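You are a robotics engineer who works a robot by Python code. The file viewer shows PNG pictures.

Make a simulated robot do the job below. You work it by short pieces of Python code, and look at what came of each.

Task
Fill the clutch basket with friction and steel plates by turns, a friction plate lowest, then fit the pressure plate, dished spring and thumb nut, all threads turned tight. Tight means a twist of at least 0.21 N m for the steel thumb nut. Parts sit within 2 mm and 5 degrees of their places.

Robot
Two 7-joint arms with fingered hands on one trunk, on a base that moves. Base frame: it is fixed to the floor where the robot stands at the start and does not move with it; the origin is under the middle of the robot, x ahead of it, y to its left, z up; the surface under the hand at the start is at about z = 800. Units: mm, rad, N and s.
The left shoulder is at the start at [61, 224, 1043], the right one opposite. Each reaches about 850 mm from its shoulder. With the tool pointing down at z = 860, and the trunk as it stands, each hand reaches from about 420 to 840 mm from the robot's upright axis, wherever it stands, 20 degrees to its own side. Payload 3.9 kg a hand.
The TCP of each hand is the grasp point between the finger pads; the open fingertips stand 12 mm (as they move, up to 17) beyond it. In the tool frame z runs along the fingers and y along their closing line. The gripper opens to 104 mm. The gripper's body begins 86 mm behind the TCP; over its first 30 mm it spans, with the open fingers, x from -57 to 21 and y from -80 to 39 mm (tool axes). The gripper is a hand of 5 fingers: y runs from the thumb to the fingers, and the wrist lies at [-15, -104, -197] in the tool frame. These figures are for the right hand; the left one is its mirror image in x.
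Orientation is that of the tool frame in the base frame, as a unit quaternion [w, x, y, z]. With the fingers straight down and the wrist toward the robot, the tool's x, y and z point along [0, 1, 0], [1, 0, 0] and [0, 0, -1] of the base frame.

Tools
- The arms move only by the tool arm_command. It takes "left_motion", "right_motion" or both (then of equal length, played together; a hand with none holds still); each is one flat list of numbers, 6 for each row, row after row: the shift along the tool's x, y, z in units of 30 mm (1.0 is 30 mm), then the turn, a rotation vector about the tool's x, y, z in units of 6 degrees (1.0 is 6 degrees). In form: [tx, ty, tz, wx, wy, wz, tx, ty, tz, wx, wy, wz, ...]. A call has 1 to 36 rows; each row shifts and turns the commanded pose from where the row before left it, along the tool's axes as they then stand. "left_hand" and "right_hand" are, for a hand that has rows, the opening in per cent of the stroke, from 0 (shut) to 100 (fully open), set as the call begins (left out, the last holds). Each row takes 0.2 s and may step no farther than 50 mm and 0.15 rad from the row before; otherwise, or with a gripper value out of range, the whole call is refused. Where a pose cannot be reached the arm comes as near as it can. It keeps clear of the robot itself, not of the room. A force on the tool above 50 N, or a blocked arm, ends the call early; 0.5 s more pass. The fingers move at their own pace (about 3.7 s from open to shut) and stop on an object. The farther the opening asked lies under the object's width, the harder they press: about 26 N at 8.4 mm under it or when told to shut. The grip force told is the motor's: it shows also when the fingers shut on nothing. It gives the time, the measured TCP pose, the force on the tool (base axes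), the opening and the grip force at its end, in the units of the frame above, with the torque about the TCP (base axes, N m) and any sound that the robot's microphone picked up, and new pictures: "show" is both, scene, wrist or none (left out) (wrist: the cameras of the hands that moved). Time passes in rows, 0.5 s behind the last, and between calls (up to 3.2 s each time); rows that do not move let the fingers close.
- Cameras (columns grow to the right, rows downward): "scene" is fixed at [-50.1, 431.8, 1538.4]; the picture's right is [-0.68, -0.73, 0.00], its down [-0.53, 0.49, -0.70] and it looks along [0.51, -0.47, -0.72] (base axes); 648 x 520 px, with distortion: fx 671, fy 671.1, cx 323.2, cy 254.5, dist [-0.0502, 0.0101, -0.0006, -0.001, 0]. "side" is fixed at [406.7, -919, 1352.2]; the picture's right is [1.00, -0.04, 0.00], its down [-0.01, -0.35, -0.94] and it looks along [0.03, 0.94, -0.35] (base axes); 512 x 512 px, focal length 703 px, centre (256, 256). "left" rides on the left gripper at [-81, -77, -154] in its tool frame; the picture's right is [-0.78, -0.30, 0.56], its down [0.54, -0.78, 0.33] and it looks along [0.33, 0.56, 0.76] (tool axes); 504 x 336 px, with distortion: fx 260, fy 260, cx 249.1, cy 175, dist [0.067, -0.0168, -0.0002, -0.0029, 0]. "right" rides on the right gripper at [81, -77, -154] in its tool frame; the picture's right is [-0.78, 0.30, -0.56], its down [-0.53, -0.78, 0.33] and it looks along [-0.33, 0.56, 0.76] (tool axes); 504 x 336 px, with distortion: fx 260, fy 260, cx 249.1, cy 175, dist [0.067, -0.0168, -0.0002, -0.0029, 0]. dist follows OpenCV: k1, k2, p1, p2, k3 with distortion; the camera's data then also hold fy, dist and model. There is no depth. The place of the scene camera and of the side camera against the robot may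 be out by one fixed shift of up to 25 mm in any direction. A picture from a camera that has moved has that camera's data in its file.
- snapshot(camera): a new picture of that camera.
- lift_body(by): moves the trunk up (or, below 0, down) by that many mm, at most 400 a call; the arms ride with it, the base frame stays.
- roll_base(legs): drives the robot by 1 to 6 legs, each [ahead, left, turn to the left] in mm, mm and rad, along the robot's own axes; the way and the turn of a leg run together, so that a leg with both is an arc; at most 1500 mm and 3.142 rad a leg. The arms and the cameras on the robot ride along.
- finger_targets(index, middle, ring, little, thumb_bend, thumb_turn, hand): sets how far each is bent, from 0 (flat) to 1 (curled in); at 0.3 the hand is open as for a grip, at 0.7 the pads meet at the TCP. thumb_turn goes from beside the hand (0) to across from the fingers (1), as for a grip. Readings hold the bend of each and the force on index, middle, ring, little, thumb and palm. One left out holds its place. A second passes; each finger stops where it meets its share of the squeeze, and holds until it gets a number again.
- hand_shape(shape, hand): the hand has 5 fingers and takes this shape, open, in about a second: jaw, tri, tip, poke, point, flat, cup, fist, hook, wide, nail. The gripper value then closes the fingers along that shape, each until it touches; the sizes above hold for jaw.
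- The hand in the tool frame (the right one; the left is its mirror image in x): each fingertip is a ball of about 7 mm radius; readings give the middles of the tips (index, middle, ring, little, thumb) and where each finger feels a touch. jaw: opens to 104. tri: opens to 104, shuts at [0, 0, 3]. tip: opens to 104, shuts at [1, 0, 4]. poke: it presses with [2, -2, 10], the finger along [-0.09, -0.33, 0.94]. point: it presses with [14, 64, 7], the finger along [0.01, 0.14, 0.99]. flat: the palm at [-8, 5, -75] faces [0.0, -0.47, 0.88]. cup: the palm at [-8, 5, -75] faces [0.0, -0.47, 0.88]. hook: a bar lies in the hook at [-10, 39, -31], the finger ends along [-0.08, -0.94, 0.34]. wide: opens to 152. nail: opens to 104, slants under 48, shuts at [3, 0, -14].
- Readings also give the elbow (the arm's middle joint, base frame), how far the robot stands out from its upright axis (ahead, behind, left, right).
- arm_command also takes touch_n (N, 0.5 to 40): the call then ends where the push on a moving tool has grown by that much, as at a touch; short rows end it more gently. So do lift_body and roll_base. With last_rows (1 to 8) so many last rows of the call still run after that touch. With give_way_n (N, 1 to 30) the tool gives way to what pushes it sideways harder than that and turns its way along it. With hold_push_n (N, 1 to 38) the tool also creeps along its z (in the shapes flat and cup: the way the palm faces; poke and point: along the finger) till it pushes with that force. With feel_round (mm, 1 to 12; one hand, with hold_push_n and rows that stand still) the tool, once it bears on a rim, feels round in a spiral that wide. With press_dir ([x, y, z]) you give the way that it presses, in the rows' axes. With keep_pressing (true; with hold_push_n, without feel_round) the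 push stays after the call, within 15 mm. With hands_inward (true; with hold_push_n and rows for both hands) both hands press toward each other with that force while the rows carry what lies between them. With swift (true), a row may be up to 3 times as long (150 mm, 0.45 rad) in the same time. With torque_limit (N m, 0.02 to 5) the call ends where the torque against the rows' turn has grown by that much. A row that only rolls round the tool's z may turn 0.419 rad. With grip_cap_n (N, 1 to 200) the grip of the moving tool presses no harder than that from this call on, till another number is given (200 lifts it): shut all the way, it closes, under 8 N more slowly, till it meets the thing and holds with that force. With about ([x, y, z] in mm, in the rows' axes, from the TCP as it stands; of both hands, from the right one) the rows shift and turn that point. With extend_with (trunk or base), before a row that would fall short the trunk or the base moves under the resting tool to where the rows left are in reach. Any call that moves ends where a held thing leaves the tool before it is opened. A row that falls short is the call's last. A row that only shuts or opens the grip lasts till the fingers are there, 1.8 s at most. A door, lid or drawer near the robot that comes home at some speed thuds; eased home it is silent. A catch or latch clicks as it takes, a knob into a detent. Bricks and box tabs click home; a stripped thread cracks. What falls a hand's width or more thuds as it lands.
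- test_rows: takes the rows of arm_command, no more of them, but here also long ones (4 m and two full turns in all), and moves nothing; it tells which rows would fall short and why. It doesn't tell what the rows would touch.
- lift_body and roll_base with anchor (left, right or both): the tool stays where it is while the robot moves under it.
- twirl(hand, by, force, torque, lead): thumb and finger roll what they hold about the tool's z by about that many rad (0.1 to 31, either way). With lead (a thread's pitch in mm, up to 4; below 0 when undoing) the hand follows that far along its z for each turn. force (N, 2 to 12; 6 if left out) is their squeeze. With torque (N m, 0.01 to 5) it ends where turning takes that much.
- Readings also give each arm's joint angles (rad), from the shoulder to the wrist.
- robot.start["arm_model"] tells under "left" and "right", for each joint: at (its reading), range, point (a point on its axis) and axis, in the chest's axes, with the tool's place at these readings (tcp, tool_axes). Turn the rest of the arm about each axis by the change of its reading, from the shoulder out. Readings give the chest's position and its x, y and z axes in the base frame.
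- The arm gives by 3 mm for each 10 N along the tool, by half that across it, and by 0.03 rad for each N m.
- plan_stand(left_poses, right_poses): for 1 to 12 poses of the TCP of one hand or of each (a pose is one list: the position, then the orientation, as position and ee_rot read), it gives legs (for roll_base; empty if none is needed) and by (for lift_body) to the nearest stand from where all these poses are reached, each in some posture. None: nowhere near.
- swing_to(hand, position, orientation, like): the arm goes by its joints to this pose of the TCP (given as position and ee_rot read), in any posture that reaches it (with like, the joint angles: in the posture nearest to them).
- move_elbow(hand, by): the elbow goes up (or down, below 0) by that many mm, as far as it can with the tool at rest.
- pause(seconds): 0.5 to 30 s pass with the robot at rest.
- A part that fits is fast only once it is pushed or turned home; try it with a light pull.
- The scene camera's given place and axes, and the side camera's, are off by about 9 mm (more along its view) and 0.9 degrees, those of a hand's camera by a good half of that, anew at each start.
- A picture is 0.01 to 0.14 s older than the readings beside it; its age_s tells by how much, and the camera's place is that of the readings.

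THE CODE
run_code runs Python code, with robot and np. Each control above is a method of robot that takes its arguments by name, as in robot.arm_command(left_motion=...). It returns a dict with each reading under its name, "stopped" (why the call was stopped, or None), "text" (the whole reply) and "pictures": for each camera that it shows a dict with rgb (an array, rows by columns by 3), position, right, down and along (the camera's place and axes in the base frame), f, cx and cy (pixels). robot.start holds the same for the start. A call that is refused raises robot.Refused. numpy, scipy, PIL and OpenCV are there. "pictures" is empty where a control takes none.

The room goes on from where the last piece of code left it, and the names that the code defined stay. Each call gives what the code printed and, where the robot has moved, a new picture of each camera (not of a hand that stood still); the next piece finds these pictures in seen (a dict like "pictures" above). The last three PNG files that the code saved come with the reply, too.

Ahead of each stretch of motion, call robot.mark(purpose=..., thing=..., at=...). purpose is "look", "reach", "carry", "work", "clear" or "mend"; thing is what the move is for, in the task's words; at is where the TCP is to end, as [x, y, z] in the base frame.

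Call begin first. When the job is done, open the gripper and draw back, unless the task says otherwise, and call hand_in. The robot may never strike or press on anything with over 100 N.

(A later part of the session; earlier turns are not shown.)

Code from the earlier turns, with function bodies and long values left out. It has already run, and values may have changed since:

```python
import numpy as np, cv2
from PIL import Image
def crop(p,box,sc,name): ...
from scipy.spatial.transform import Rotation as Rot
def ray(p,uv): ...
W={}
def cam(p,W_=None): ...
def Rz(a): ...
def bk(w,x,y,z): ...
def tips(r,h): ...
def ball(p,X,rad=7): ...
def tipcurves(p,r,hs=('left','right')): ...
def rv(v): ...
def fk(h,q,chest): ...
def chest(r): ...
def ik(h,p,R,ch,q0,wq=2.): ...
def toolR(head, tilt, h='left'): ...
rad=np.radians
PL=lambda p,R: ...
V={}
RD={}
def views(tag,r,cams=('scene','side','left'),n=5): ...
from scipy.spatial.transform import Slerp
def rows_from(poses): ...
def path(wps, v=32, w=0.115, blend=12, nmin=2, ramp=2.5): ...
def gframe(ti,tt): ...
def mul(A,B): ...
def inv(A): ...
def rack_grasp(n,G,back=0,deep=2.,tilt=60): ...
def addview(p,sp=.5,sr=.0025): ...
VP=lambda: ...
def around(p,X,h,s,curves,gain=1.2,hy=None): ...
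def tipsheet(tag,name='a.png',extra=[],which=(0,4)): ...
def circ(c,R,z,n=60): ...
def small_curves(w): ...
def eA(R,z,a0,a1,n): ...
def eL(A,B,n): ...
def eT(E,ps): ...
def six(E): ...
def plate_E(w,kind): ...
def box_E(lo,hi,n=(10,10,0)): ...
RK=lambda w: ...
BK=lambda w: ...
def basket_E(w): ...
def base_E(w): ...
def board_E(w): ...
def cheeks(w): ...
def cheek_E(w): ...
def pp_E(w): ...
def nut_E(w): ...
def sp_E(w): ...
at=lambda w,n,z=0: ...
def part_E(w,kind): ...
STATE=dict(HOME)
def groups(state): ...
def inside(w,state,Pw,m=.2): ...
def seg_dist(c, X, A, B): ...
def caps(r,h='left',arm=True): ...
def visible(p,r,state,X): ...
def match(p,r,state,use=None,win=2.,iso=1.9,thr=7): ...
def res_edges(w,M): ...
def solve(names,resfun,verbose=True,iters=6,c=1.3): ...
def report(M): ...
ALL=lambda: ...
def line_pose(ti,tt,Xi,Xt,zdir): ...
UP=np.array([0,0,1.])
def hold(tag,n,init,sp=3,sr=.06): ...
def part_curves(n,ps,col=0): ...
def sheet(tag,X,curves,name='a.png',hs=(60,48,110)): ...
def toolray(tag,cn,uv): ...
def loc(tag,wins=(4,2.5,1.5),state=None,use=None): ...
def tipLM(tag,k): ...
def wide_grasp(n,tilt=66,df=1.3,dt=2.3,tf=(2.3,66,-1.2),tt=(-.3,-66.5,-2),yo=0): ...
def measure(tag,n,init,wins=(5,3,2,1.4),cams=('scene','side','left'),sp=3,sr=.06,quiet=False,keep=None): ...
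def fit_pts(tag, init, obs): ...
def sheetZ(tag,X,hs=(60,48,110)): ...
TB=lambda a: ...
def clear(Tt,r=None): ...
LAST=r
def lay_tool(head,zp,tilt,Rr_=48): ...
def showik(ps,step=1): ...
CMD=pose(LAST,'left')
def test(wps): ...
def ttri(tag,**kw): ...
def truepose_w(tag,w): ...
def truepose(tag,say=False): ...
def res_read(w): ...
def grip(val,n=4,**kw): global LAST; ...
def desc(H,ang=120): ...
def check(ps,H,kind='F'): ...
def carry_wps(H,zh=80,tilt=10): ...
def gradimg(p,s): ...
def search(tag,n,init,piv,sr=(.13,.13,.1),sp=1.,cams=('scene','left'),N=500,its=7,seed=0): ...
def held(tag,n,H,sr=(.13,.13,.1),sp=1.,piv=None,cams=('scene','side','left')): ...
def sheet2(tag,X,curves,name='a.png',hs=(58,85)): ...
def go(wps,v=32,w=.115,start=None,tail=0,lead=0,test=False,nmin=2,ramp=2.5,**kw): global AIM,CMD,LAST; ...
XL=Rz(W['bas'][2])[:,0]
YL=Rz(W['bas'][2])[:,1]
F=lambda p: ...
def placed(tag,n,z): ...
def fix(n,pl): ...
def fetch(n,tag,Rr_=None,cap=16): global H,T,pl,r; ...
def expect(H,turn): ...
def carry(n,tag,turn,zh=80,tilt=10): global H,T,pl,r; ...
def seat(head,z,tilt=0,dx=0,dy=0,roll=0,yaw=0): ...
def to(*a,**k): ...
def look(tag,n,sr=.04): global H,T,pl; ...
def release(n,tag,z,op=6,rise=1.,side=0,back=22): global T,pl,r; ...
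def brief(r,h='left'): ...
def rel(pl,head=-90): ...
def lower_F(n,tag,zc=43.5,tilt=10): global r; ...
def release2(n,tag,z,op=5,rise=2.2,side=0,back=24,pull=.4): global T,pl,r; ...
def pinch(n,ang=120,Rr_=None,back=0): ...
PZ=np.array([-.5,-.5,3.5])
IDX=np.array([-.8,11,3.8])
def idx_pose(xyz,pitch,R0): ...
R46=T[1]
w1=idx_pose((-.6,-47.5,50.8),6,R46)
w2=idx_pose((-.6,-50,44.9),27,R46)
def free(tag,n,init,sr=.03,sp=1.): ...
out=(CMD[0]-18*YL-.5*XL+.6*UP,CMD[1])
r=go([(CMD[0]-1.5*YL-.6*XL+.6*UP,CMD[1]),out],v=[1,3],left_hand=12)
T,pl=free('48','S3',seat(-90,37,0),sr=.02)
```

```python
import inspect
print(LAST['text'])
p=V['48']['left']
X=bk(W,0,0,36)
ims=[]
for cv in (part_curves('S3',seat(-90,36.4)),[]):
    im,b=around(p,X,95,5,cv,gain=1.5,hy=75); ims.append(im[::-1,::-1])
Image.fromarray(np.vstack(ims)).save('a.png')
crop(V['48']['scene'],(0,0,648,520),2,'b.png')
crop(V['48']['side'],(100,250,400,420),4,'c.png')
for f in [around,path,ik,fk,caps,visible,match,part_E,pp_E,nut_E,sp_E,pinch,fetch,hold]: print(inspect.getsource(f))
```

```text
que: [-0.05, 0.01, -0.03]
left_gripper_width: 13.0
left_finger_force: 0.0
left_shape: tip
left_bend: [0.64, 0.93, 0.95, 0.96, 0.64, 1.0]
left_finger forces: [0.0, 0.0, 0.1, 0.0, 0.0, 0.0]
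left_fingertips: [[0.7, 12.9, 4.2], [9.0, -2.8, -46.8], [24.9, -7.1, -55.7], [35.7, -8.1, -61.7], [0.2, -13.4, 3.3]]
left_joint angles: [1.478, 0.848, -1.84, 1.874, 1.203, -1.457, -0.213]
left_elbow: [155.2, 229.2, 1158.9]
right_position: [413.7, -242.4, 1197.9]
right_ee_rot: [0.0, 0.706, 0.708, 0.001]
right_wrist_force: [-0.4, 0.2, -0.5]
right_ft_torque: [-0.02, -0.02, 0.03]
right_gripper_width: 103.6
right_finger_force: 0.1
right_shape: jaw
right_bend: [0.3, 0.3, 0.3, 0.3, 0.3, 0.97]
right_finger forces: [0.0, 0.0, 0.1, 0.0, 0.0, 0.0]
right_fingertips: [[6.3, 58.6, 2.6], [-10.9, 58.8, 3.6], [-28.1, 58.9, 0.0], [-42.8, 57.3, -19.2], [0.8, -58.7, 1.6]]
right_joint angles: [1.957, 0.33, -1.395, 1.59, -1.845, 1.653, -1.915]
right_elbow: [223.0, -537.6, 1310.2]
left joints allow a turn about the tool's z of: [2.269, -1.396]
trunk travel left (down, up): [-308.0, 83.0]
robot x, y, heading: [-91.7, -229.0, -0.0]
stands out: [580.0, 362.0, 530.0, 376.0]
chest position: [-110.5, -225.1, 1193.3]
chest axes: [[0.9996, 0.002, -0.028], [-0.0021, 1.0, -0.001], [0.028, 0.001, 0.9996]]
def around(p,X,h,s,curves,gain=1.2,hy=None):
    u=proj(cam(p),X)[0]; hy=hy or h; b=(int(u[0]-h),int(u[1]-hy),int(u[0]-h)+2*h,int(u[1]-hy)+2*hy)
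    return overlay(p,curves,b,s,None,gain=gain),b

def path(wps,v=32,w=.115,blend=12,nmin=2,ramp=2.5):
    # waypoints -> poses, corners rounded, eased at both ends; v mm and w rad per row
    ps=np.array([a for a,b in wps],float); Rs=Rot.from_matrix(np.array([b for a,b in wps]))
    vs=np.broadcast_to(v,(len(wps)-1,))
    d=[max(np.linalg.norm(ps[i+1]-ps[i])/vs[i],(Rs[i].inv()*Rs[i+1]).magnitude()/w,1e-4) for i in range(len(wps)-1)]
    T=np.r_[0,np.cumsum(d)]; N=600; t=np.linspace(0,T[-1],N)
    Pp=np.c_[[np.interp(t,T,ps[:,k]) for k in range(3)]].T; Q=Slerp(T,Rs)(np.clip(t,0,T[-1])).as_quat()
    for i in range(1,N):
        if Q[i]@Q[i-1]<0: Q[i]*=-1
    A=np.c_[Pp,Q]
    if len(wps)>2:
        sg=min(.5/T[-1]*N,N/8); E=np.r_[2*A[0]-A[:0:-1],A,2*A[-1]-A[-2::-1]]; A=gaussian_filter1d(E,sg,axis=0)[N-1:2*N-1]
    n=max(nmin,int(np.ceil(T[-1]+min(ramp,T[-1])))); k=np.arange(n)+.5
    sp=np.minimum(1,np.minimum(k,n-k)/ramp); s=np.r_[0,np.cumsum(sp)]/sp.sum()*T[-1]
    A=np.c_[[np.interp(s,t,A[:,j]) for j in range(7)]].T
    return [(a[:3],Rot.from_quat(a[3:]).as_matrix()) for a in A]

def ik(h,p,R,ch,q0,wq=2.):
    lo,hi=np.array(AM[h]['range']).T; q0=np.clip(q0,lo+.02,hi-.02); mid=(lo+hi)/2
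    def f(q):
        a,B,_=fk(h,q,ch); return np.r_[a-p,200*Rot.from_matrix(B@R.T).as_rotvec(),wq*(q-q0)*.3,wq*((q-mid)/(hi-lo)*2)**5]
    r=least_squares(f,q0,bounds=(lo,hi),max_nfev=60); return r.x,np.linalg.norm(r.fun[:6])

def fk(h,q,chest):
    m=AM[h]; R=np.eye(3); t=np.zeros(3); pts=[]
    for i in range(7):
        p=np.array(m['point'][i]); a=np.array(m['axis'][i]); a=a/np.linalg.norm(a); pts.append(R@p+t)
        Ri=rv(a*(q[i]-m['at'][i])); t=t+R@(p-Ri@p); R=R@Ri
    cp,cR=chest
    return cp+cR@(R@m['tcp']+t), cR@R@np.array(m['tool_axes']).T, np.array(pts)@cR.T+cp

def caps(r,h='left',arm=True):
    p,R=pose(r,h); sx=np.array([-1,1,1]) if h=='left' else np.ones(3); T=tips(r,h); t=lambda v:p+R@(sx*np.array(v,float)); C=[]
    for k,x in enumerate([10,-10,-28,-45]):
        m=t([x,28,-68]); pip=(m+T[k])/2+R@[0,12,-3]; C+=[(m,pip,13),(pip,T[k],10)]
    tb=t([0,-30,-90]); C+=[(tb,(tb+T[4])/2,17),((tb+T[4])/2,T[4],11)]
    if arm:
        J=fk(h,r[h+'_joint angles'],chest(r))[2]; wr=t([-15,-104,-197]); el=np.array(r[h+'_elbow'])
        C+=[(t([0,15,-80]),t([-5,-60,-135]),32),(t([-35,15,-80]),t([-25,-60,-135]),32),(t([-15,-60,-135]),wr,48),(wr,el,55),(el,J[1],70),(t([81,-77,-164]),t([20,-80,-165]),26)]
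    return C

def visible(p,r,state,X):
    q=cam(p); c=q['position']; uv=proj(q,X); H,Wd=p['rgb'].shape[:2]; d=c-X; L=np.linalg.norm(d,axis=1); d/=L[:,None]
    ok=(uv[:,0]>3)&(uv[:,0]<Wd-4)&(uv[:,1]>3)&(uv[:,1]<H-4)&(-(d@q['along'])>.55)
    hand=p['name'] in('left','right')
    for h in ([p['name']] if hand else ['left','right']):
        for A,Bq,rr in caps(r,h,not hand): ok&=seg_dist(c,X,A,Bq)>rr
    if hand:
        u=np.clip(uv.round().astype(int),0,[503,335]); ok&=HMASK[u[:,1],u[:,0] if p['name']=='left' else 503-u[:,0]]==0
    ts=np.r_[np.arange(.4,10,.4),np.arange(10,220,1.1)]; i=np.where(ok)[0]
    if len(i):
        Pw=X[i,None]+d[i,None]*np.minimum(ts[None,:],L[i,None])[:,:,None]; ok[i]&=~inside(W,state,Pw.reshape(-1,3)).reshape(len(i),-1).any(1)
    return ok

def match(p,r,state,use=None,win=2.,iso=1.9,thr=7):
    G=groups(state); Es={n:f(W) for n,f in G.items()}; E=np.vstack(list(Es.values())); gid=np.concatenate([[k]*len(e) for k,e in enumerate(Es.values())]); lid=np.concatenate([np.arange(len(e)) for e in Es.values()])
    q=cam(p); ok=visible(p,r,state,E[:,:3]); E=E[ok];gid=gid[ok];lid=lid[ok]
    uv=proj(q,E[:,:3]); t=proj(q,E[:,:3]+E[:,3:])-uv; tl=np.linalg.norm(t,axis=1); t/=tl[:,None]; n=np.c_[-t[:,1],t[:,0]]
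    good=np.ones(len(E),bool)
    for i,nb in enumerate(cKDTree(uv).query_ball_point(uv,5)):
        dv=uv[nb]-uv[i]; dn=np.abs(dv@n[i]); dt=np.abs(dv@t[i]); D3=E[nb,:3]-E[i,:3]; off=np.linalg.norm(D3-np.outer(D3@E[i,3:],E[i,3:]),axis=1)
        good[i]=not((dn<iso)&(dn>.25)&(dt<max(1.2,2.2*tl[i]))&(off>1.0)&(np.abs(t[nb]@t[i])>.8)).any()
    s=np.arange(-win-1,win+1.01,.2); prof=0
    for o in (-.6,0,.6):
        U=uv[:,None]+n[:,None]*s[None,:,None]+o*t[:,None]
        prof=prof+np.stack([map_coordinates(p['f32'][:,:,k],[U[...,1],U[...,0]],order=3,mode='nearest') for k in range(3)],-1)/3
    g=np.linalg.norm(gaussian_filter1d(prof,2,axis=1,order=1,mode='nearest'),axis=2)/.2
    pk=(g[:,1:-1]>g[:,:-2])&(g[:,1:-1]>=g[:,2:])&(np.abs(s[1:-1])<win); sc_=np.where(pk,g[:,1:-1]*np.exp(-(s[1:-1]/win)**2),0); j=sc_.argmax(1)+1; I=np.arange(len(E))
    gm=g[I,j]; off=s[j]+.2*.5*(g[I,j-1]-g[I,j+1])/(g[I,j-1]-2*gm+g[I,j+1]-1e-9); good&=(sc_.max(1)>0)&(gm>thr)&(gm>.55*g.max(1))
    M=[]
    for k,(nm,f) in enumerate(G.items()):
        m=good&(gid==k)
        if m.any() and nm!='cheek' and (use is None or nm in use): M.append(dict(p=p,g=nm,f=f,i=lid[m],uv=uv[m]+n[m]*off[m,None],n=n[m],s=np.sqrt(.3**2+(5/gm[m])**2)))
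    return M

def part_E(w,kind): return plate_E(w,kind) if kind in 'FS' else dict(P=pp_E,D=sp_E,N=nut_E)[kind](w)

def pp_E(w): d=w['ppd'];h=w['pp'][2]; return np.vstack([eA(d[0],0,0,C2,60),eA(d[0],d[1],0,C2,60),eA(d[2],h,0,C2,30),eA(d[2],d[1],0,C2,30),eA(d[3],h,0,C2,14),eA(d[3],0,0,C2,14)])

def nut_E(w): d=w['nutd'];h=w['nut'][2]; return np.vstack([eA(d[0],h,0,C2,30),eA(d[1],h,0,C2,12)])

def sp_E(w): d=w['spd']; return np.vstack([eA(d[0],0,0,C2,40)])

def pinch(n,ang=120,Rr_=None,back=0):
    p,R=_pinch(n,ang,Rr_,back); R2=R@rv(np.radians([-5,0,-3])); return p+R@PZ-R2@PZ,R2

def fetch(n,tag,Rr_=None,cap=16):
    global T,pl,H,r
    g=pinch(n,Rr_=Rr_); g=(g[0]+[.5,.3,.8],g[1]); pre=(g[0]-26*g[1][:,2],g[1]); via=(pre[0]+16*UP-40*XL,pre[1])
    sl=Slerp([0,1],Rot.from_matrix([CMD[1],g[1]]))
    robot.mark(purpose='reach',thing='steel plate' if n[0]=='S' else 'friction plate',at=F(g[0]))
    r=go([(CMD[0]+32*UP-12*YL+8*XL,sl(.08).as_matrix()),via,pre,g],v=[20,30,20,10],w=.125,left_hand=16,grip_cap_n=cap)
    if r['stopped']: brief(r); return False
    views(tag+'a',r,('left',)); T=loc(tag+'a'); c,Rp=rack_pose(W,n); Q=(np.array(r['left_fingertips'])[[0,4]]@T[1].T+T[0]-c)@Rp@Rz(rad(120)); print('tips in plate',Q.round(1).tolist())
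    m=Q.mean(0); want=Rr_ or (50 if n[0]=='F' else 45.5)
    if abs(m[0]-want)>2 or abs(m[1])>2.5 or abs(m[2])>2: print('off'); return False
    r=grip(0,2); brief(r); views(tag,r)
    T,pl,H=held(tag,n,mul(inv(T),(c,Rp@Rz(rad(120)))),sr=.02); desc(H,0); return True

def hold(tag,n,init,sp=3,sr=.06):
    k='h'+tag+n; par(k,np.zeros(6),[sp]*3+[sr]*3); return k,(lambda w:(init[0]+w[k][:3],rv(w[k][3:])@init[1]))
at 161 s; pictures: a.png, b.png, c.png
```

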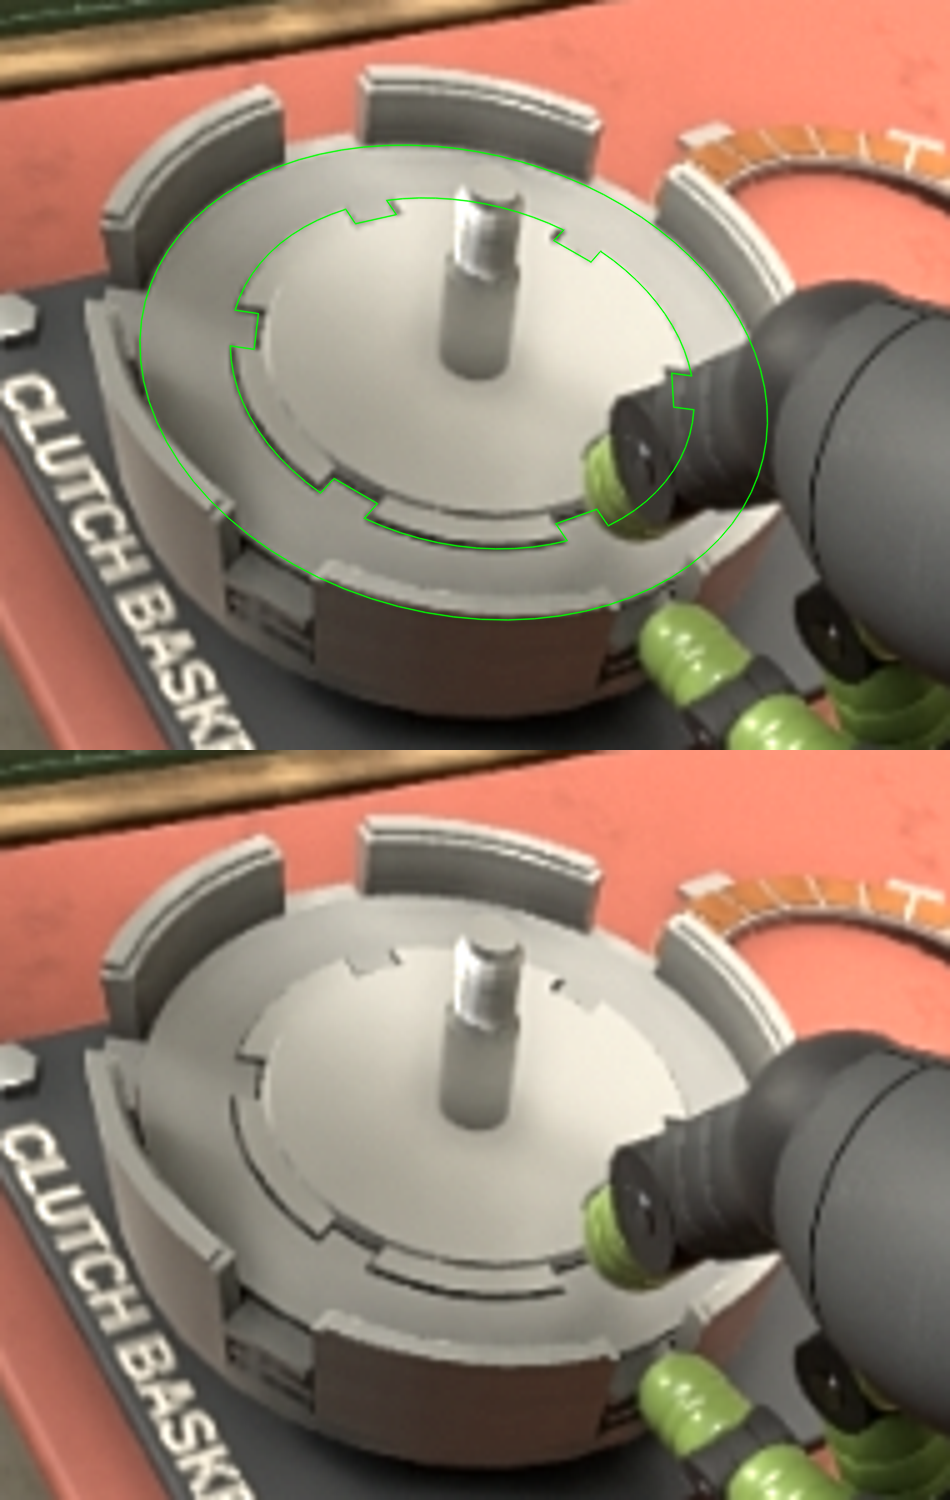

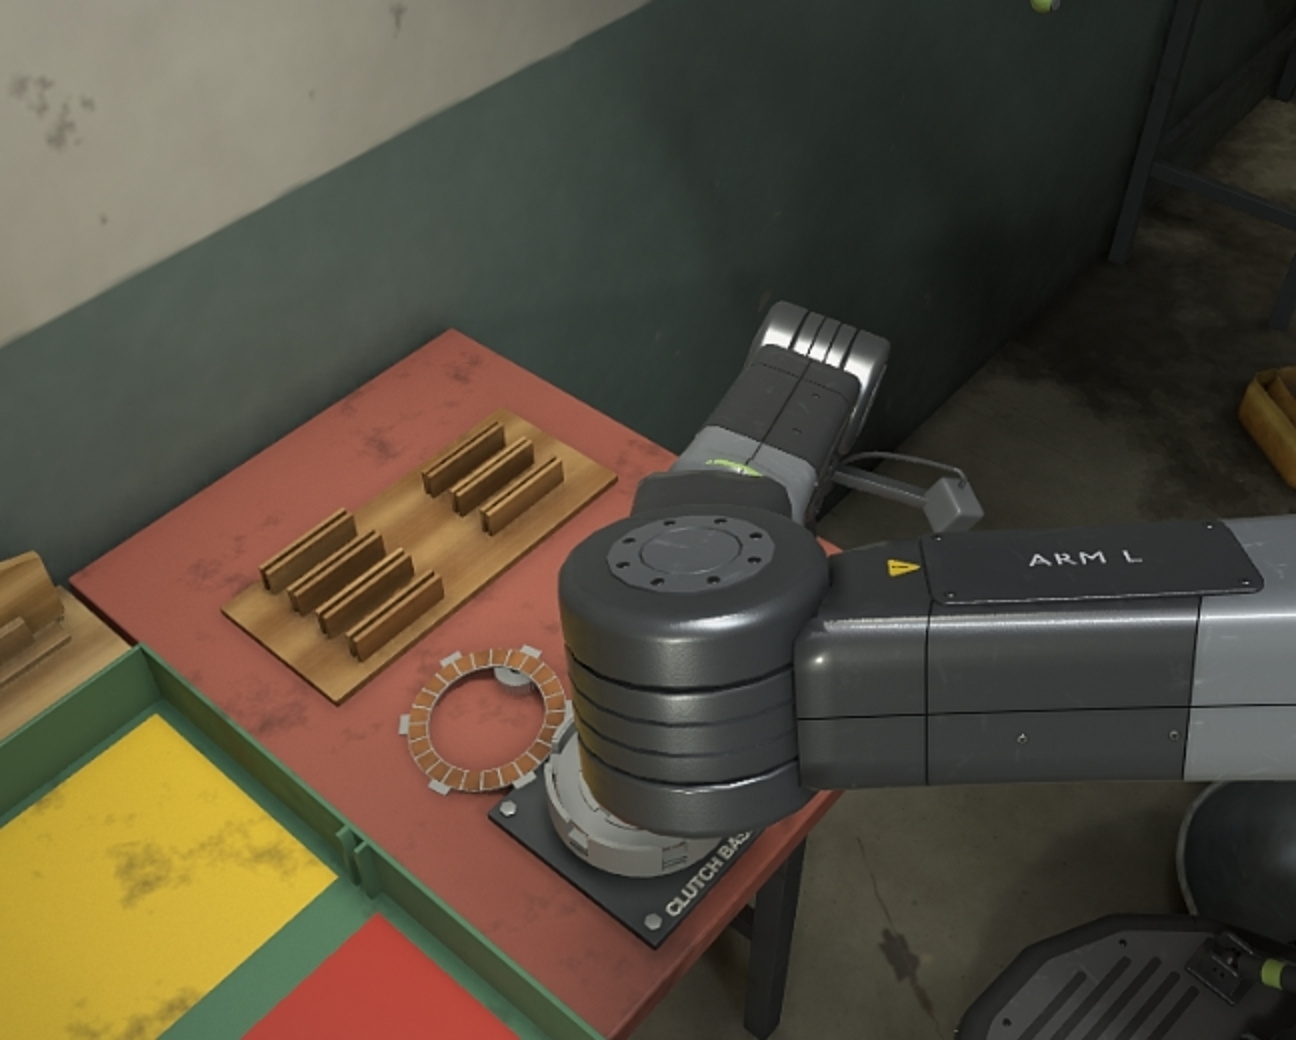

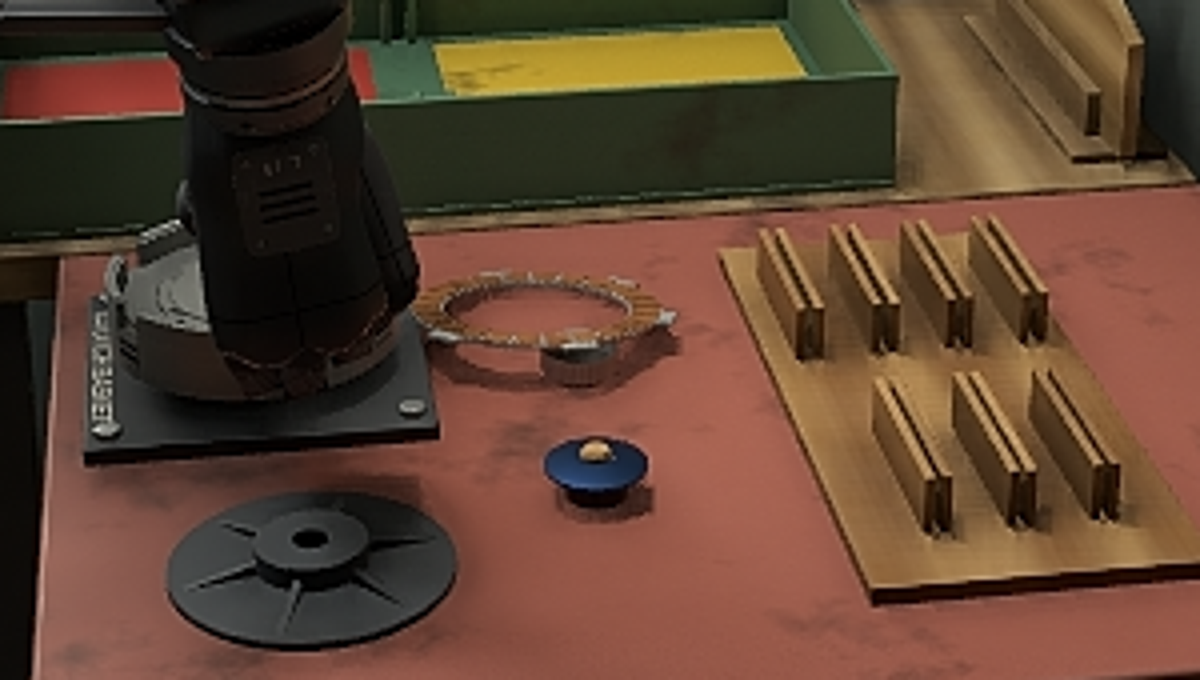

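```python
fix('S3',seat(-90,36.4))
B=BK(W); toL=lambda X:(np.array(X)-B[0])@B[1]
FALL=STATE['F1'](W)
print('centre',toL(FALL[0]),'normal',B[1].T@FALL[1][:,2])
for a,R_ in ((60,59.3),(60,54),(60,50),(60,41),(0,59.3),(120,59.3),(180,59.3),(240,59.3),(300,59.3),(90,53.5),(30,53.5)):
    print(a,R_,toL(FALL[0]+FALL[1]@[R_*np.cos(rad(a)),R_*np.sin(rad(a)),1.3]))
print('nut',toL([*W['nut'][:2],800]),'peg',toL([*W['peg'][:2],800]),'pp',toL([*W['pp'][:2],800]))
print('IDX',IDX,'PZ',PZ)
T=truepose('48',True); clear(T); print(T[1], CMD[0]-T[0])
p=V['48']['left']; X=T[0]+T[1]@[0,15,-15]
im,b=around(p,X,60,8,tipcurves(p,RD['48'],['left']),gain=1.6); print(b); Image.fromarray(im).save('a.png')
for t in ('39','41b','43','44'): print(t,RD[t]['left_fingertips'],RD[t]['left_bend'])
crop(V['43']['scene'],(180,120,400,300),5,'b.png')
```

```text
centre [120.5   19.23  10.45] normal [-0.04 -0.15 -0.99]
60 59.3 [ 75.76 -19.14  17.09]
60 54 [ 79.75 -15.73  16.38]
60 50 [ 82.77 -13.15  15.85]
60 41 [89.55 -7.36 14.65]
0 59.3 [131.79 -38.56  17.63]
120 59.3 [64.42 38.45  8.63]
180 59.3 [109.1   76.62   0.71]
240 59.3 [165.13  57.2    1.25]
300 59.3 [176.47  -0.39   9.71]
90 53.5 [67.98  9.26 13.01]
30 53.5 [103.08 -30.85  17.7 ]
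nut [132.26 -21.85   0.57] peg [ 124.82 -119.82    0.57] pp [  14.08 -159.76    0.57]
IDX [-0.8 11.   3.8] PZ [-0.5 -0.5  3.5]
true-reading [ 0.39 -0.67  0.06] [ 0.01 -0.11  0.09]
tips x,y,z,R in basket frame
 [[   0.66  -67.32   43.38   67.32]
 [   6.94  -96.2    88.58   96.45]
 [  22.01  -98.56   99.43  100.98]
 [  32.57 -101.31  105.3   106.42]
 [  -4.29  -51.79   64.04   51.97]]
[[ 0.96  0.24 -0.11]
 [ 0.24 -0.59  0.77]
 [ 0.12 -0.77 -0.63]] [ 1.41 -0.42  1.92]
(170, 136, 290, 256)
39 [[-2.3, 4.1, 3.9], [7.8, -2.7, -58.2], [24.3, -6.6, -64.6], [36.4, -5.4, -70.5], [-0.4, -7.7, 2.5]] [0.7, 1.0, 1.0, 1.0, 0.69, 1.0]
41b [[-2.3, 4.1, 3.9], [8.5, -2.8, -59.3], [25.2, -3.9, -65.8], [37.3, -4.7, -71.0], [-0.4, -8.1, 1.5]] [0.7, 1.0, 1.0, 1.0, 0.69, 1.0]
43 [[-2.0, 5.7, 3.6], [8.9, -4.1, -54.6], [24.7, -6.3, -61.8], [36.5, -7.1, -68.2], [1.0, -6.1, 3.1]] [0.7, 0.98, 1.0, 1.0, 0.7, 1.0]
44 [[-2.1, 5.8, 2.5], [8.7, -3.0, -58.2], [25.1, -4.5, -66.4], [37.1, -6.0, -69.9], [0.5, -5.7, 1.4]] [0.7, 1.0, 1.0, 1.0, 0.71, 1.0]
at 161 s; pictures: a.png, b.png
```

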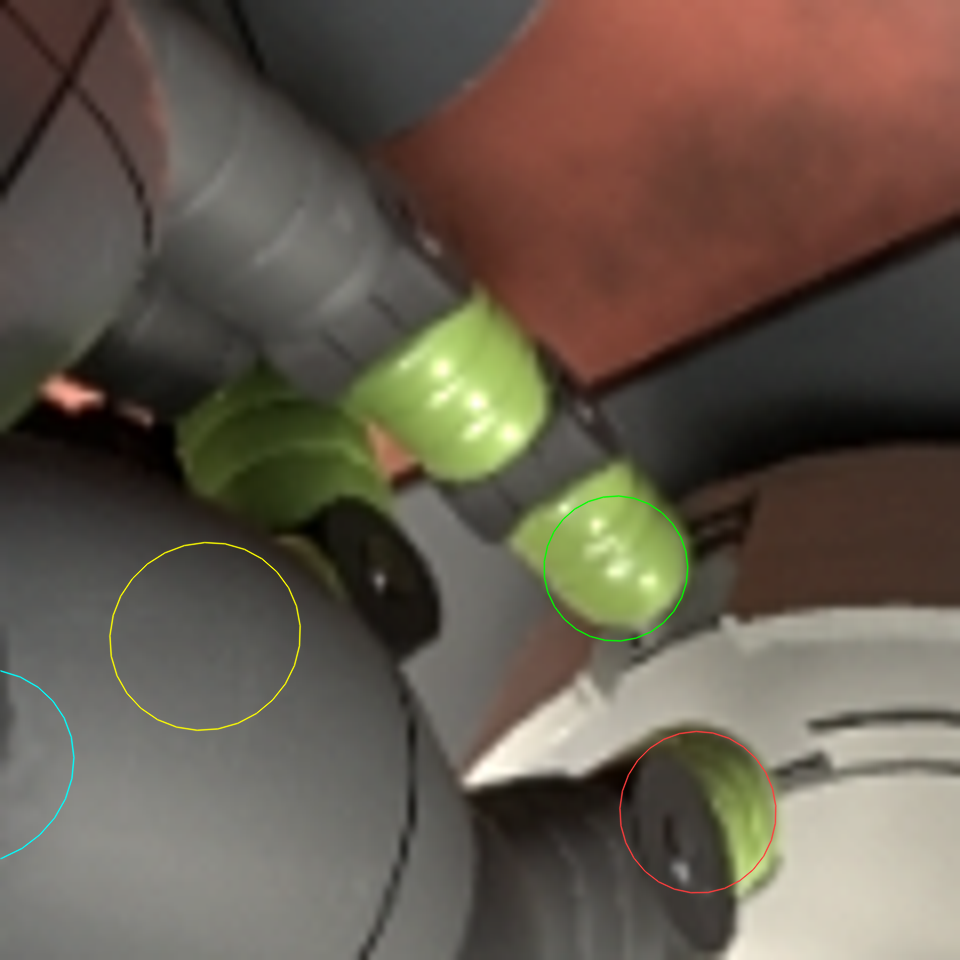

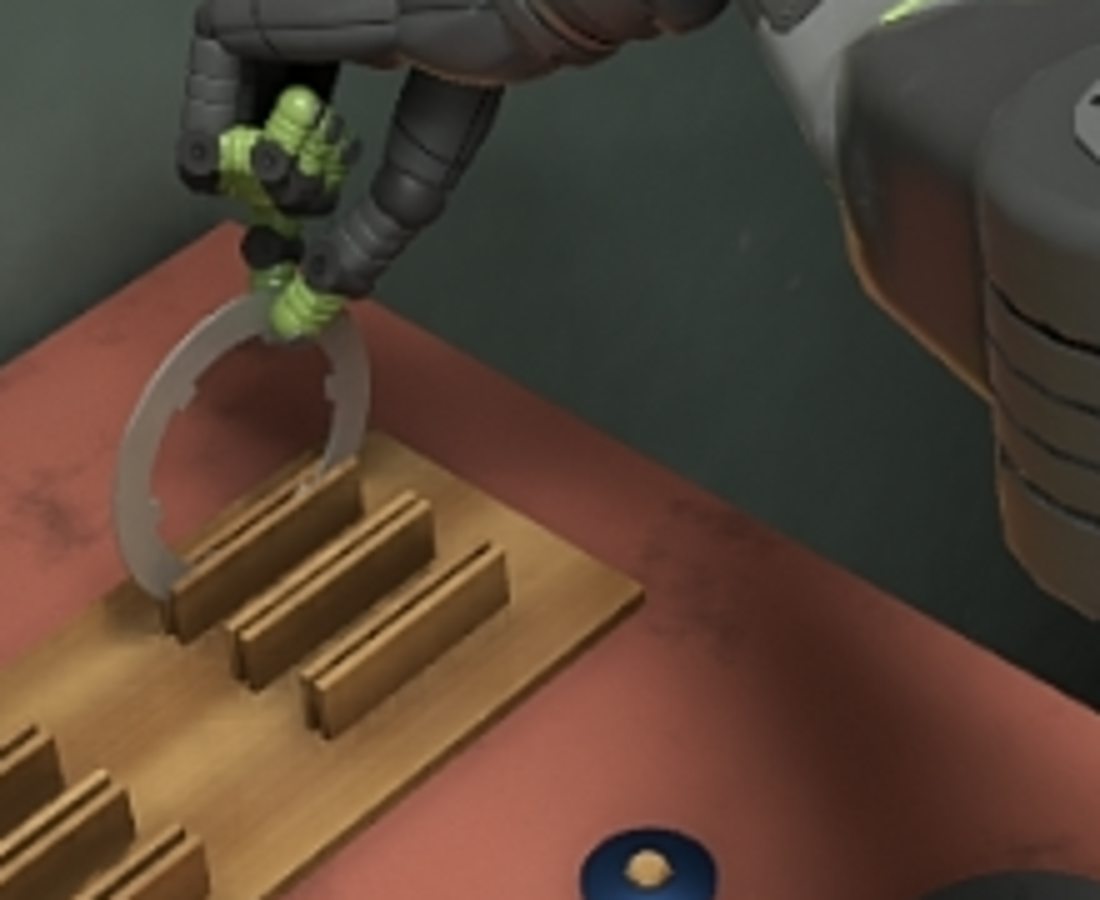

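```python
Tt=truepose('48')
for nm,uv in (('tip',(246.3,206)),('dip',(236.4,193.6)),('pip',(216.4,173.6)),('middip',(217,208))):
    o,d=ray(cam(V['48']['left']),uv); o=Tt[1].T@(o-Tt[0]); d=Tt[1].T@d
    print(nm,[(o+d*(x-o[0])/d[0]).round(1).tolist() for x in (2,0,-2,-4,-6)])
def LR(head,pitch,roll=0):
    # index below, thumb above; heading in the layout
    a=W['bas'][2]+rad(head); return Rz(a)@rv([0,rad(pitch),0])@rv([rad(roll),0,0])@np.c_[[0,-1.,0],[0,0,-1],[1,0,0]]
print(np.linalg.det(LR(90,40)),LR(90,39))
for t in RD:
    r_=RD[t]
    if r_.get('left_shape')=='tip' and r_['left_finger_force']<1: print(t,r_['left_gripper_width'],r_['left_fingertips'][0],r_['left_fingertips'][4],r_['left_fingertips'][1])
```

```text
tip [[2.0, 14.7, 7.8], [0.0, 12.4, 3.9], [-2.0, 10.1, 0.1], [-4.0, 7.8, -3.8], [-6.0, 5.5, -7.7]]
dip [[2.0, 23.6, -1.4], [0.0, 21.1, -5.1], [-2.0, 18.6, -8.7], [-4.0, 16.1, -12.3], [-6.0, 13.6, -16.0]]
pip [[2.0, 35.3, -21.4], [0.0, 32.5, -24.6], [-2.0, 29.7, -27.7], [-4.0, 26.9, -30.9], [-6.0, 24.2, -34.1]]
middip [[2.0, 1.7, -32.2], [0.0, -0.3, -35.1], [-2.0, -2.3, -38.0], [-4.0, -4.3, -40.9], [-6.0, -6.3, -43.8]]
1.0 [[ 0.99  0.08 -0.09]
 [ 0.12 -0.62  0.77]
 [ 0.   -0.78 -0.63]]
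17 97.6 [-0.9, 59.0, 1.6] [0.4, -58.9, 1.1] [9.3, -2.9, -44.6]
18 17.1 [-0.5, 15.0, 4.0] [0.3, -16.5, 3.0] [8.8, -2.9, -46.9]
24 7.1 [-0.6, 11.0, 4.0] [0.0, -12.1, 2.6] [9.4, -4.0, -50.8]
25a 14.5 [-0.5, 14.9, 4.5] [-0.2, -16.4, 2.8] [9.2, -4.3, -47.4]
29 6.8 [-1.0, 9.6, 3.3] [-0.2, -10.7, 2.6] [8.2, -4.2, -47.3]
30a 15.9 [-1.7, 14.8, 3.4] [-0.1, -17.4, 3.1] [8.2, -4.2, -47.3]
33 5.7 [-0.3, 10.0, 3.8] [-0.5, -11.1, 2.8] [7.5, -4.0, -49.8]
34a 16.0 [0.2, 14.8, 4.2] [0.0, -16.4, 3.3] [8.5, -3.9, -47.1]
38 4.3 [-1.2, 9.0, 3.9] [-0.4, -10.1, 3.4] [7.0, -3.0, -48.9]
39a 15.7 [0.5, 14.4, 4.1] [-0.8, -16.6, 2.6] [8.2, -4.6, -48.2]
42 7.3 [-2.6, 8.5, 3.9] [0.1, -9.3, 3.7] [8.9, -3.7, -48.6]
43a 18.4 [-1.3, 15.4, 4.3] [-0.7, -15.7, 3.4] [9.0, -4.2, -47.1]
47 6.4 [-1.2, 9.3, 3.3] [0.2, -10.0, 3.7] [7.4, -2.7, -57.4]
48 13.0 [0.7, 12.9, 4.2] [0.2, -13.4, 3.3] [9.0, -2.8, -46.8]
at 161 s; pictures: none, as the robot has not moved
```

```python
I16=np.array([-.6,14.9,4.1])
def handballs(shut=False):
    if shut: ch=[[(-2,5,3.7,6.5),(-3,16,-6.5,7.3),(-4.5,26,-28.5,9),(-8,24,-72,13)],[(0,-6,2.5,8),(0,-18,-16,10),(0,-35,-43,14),(0,-35,-85,17)]]
    else: ch=[[(*I16,6.5),(-2,23,-6.5,7.3),(-4,31,-30,9),(-8,24,-72,13)],[(-.2,-16.5,3,8),(0,-26,-17,10),(0,-40,-45,14),(0,-35,-85,17)]]
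    ch+=[[(8,-6,-33,8),(9,15,-27,9.5),(10,28,-70,13)],[(25,-10,-40,8),(26,10,-31,9.5),(28,26,-71,13)],[(38,-10,-48,8),(42,8,-42,9),(45,22,-75,13)]]
    return np.vstack([np.linspace(a,b,8) for c in ch for a,b in zip(c,c[1:])])
def gaps(P,shut=False):
    Hb=handballs(shut); Q=toL(Hb[:,:3]@P[1].T+P[0]); r_=Hb[:,3]
    def cyl(c,R_,h): return np.hypot(np.maximum(np.hypot(*(Q[:,:2]-c).T)-R_,0),np.maximum(Q[:,2]-h,0))-r_
    bx=np.linalg.norm(np.maximum(np.abs(Q)-[70,70,6.5],0),axis=1)-r_
    return {k:round(float(v.min()),1) for k,v in dict(table=Q[:,2]-r_,wall=cyl([0,0],59.6,48.2),stud=cyl([0,0],6,73),base=bx,bolt=cyl([60,-60],8,11),nut=cyl([132.3,-21.9],15.8,13.3),sp=cyl([124.8,-119.8],20,20)).items()}
def ipose(xyz,R,I=I16): return bk(W,*xyz)-R@I,R
piv=np.array([165.3,57.3,0.3]); u=np.array([-.7604,-.6494,0])
def scoop(tau,Rc):
    t=rad(tau); return piv+(59.3+Rc)*(u*np.cos(t)+UP*np.sin(t))-6.5*(-u*np.sin(t)+UP*np.cos(t))
print(scoop(8.3,53))
for tau,Rc,hd,pt in [(8.3,53,90,44),(13,52.5,84,43),(18,52,73,41),(24,51.3,60,38),(30,50.6,50,35),(34,50,44,34),(34,50,41,34),(36,50,41,36),(30,50,46,30)]:
    P=ipose(scoop(tau,Rc),LR(hd,pt)); print(tau,hd,pt,scoop(tau,Rc),gaps(P))
R0=LR(90,44); sl=Slerp([0,1],Rot.from_matrix([T[1],R0]))
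wps=[ipose((34,-72,47),sl(.45).as_matrix()),ipose((72,-54,29),sl(.95).as_matrix()),ipose((80.3,-40,14),R0),ipose((80.3,-32,9.5),R0)]
ps=path([T]+wps,v=[16,18,10,5])
for P in ps: print(toL(P[0]+P[1]@I16).round(1),gaps(P))
showik(ps[::3]+[ipose(scoop(t,52),LR(h,p)) for t,h,p in [(8.3,90,44),(18,73,41),(24,60,38),(34,44,34)]])
```

```text
[ 80.09 -15.47  10.08]
8.3 90 44 [ 80.09 -15.47  10.08] {'table': 3.6, 'wall': 11.6, 'stud': 62.3, 'base': 2.8, 'bolt': 6.6, 'nut': 18.9, 'sp': 29.7}
13 84 43 [ 81.35 -14.39  19.12] {'table': 12.6, 'wall': 15.5, 'stud': 65.0, 'base': 9.0, 'bolt': 12.8, 'nut': 27.6, 'sp': 36.4}
18 73 41 [ 83.28 -12.75  28.51] {'table': 22.0, 'wall': 14.2, 'stud': 67.8, 'base': 16.9, 'bolt': 20.0, 'nut': 30.8, 'sp': 44.4}
24 60 38 [ 86.46 -10.03  39.35] {'table': 32.2, 'wall': 7.5, 'stud': 59.2, 'base': 26.8, 'bolt': 29.7, 'nut': 34.4, 'sp': 53.7}
30 50 35 [90.46 -6.62 49.62] {'table': 41.8, 'wall': 5.6, 'stud': 49.6, 'base': 36.6, 'bolt': 40.0, 'nut': 39.8, 'sp': 63.6}
34 44 34 [93.63 -3.91 56.03] {'table': 47.9, 'wall': 8.1, 'stud': 44.3, 'base': 43.2, 'bolt': 47.6, 'nut': 44.0, 'sp': 71.0}
34 41 34 [93.63 -3.91 56.03] {'table': 47.9, 'wall': 7.1, 'stud': 41.1, 'base': 43.1, 'bolt': 48.2, 'nut': 44.0, 'sp': 72.4}
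36 41 36 [95.16 -2.6  59.29] {'table': 51.7, 'wall': 11.6, 'stud': 43.1, 'base': 47.0, 'bolt': 53.0, 'nut': 46.4, 'sp': 76.8}
30 46 30 [90.85 -6.28 49.32] {'table': 40.3, 'wall': 1.8, 'stud': 44.8, 'base': 35.0, 'bolt': 37.5, 'nut': 39.4, 'sp': 60.8}
[ -0.3 -68.8  41.7] {'table': 34.7, 'wall': 2.7, 'stud': 36.4, 'base': 28.7, 'bolt': 54.7, 'nut': 112.9, 'sp': 79.0}
[  2.6 -69.1  42.2] {'table': 35.2, 'wall': 3.0, 'stud': 36.4, 'base': 29.1, 'bolt': 52.5, 'nut': 111.4, 'sp': 77.5}
[ 11.1 -69.9  43.5] {'table': 36.7, 'wall': 4.6, 'stud': 37.3, 'base': 30.5, 'bolt': 46.5, 'nut': 107.2, 'sp': 73.2}
[ 25.3 -70.9  45.4] {'table': 38.8, 'wall': 9.2, 'stud': 42.0, 'base': 32.4, 'bolt': 38.1, 'nut': 100.2, 'sp': 66.9}
[ 39.2 -69.   43.9] {'table': 37.4, 'wall': 11.9, 'stud': 47.4, 'base': 30.9, 'bolt': 29.5, 'nut': 87.2, 'sp': 59.4}
[ 52.7 -63.1  38.1] {'table': 31.6, 'wall': 7.6, 'stud': 52.9, 'base': 25.1, 'bolt': 20.6, 'nut': 71.4, 'sp': 48.8}
[ 65.6 -56.8  31.7] {'table': 25.2, 'wall': 8.5, 'stud': 60.5, 'base': 18.7, 'bolt': 14.2, 'nut': 55.8, 'sp': 39.7}
[ 73.6 -50.7  25.4] {'table': 18.9, 'wall': 11.9, 'stud': 65.5, 'base': 12.8, 'bolt': 9.1, 'nut': 44.6, 'sp': 33.3}
[ 77.4 -44.8  19.2] {'table': 12.7, 'wall': 13.7, 'stud': 67.3, 'base': 8.1, 'bolt': 5.4, 'nut': 37.6, 'sp': 28.3}
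[ 79.8 -39.5  14.2] {'table': 7.7, 'wall': 14.7, 'stud': 68.3, 'base': 5.2, 'bolt': 4.7, 'nut': 33.1, 'sp': 24.6}
[ 80.3 -35.2  11.3] {'table': 4.8, 'wall': 14.2, 'stud': 67.3, 'base': 3.6, 'bolt': 4.0, 'nut': 28.4, 'sp': 23.1}
[ 80.3 -32.8  10. ] {'table': 3.5, 'wall': 13.7, 'stud': 66.5, 'base': 2.9, 'bolt': 3.5, 'nut': 26.0, 'sp': 22.5}
[ 80.3 -32.    9.5] {'table': 3.0, 'wall': 13.5, 'stud': 66.2, 'base': 2.7, 'bolt': 3.3, 'nut': 25.2, 'sp': 22.3}
0.0 [ 1.44  0.85 -1.8   1.84  1.2  -1.46 -0.25] elbow [ 148.  225. 1156.] wrist [ 315.  -10. 1061.] tcp [304.  76. 855.]
0.0 [ 1.45  0.82 -1.77  1.72  1.26 -1.44 -0.4 ] elbow [ 156.  217. 1156.] wrist [ 345.   -2. 1067.] tcp [331.  77. 859.]
0.0 [ 1.4   0.77 -1.72  1.49  1.34 -1.4  -0.67] elbow [ 163.  206. 1145.] wrist [ 392.   28. 1056.] tcp [370.  97. 845.]
0.0 [ 1.35  0.76 -1.68  1.38  1.34 -1.37 -0.78] elbow [ 163.  204. 1133.] wrist [ 406.   49. 1039.] tcp [382. 116. 827.]
0.0 [ 1.33  0.77 -1.66  1.37  1.33 -1.37 -0.8 ] elbow [ 159.  207. 1129.] wrist [ 405.   57. 1035.] tcp [382. 124. 823.]
0.0 [ 1.32  0.81 -1.65  1.36  1.32 -1.37 -0.84] elbow [ 152.  214. 1129.] wrist [ 404.   74. 1035.] tcp [380. 141. 823.]
0.0 [ 1.36  0.84 -1.67  1.49  1.25 -1.39 -1.03] elbow [ 146.  223. 1139.] wrist [ 386.   60. 1050.] tcp [385. 142. 842.]
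0.0 [ 1.37  0.88 -1.68  1.59  1.17 -1.38 -1.18] elbow [ 137.  232. 1143.] wrist [ 366.   54. 1057.] tcp [388. 144. 853.]
0.0 [ 1.37  0.96 -1.66  1.72  1.07 -1.36 -1.39] elbow [ 119.  248. 1147.] wrist [ 340.   57. 1068.] tcp [395. 148. 871.]
at 161 s; pictures: none, as the robot has not moved
```

```python
R0=LR(93,44); sl=Slerp([0,1],Rot.from_matrix([T[1],R0]))
wps=[ipose((34,-73,47),sl(.45).as_matrix()),ipose((74,-54,29),sl(.95).as_matrix()),ipose((81.5,-40,14),R0),ipose((81.3,-33,9.5),R0)]
robot.mark(purpose='mend',thing='friction plate',at=F(ipose((80.3,-15.5,8),R0)[0]))
r=go(wps,start=T,v=[16,18,10,5],left_hand=16); brief(r); views('49',r)
T=loc('49'); clear(T)
keep={k:W[k] for k in ('vp_49left','vr_49left')}
pl=measure('49','F1',FALL,keep=keep,wins=(2.5,1.6,1.2),sp=1.5,sr=.03); T=truepose('49',True); clear(T)
for a,R_ in ((60,59.3),(60,53),(0,59.3),(180,59.3),(240,59.3)): print(a,R_,toL(pl[0]+pl[1]@[R_*np.cos(rad(a)),R_*np.sin(rad(a)),1.3]))
sheet('49',T[0],part_curves('F1',pl),hs=(60,30,70))
```

```text
rows 12 reading-cmd [-0.61  0.39 -0.96] [-0.14 -0.25 -0.01]
t 163.8 stopped None | F [-0.4, -0.3, -0.3] None | w 13.7 ff [0.1, 0.0, 0.0, 0.0, 0.1, 0.0] | q [1.422, 0.778, -1.792, 1.405, 1.386, -1.321, -0.705] []
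49left basket:180/0.18 base:28/0.61 board:32/0.27 PP:31/0.23 SP:13/0.27 F1:145/0.34 S2:10/0.14 F4:27/0.19 S3:93/0.23
true-reading [ 0.22 -0.22 -0.97] [ 0.08 -0.12  0.04]
tips x,y,z,R in basket frame
 [[ 81.98 -33.65   9.85  88.62]
 [ 92.92 -56.77  57.87 108.89]
 [108.91 -59.27  67.28 123.99]
 [119.85 -62.27  72.27 135.06]
 [ 80.73 -12.81  32.37  81.74]]
h49F1 [-0.5569, -0.0543, -0.0806, -0.0104, -0.0033, -0.0004] +- [0.0628, 0.0522, 0.0932, 0.0016, 0.0014, 0.0009]
scene F1:112/0.32
side F1:10/0.31
49left basket:179/0.19 base:28/0.42 board:32/0.04 PP:31/0.23 SP:13/0.35 F1:145/0.20 S2:11/0.15 F4:27/0.15 S3:92/0.22
true-reading [ 0.21 -0.25 -1.02] [-0.03 -0.04  0.04]
tips x,y,z,R in basket frame
 [[ 81.94 -33.7    9.81  88.6 ]
 [ 92.96 -56.73  57.86 108.9 ]
 [108.96 -59.21  67.25 124.01]
 [119.92 -62.2   72.22 135.09]
 [ 80.73 -12.82  32.29  81.74]]
60 59.3 [ 75.17 -19.03  17.33]
60 53 [ 79.92 -14.99  16.45]
0 59.3 [131.19 -38.47  18.19]
180 59.3 [108.59  76.53  -0.01]
240 59.3 [164.61  57.1    0.85]
at 164 s; pictures: scene, left, side, a.png
```

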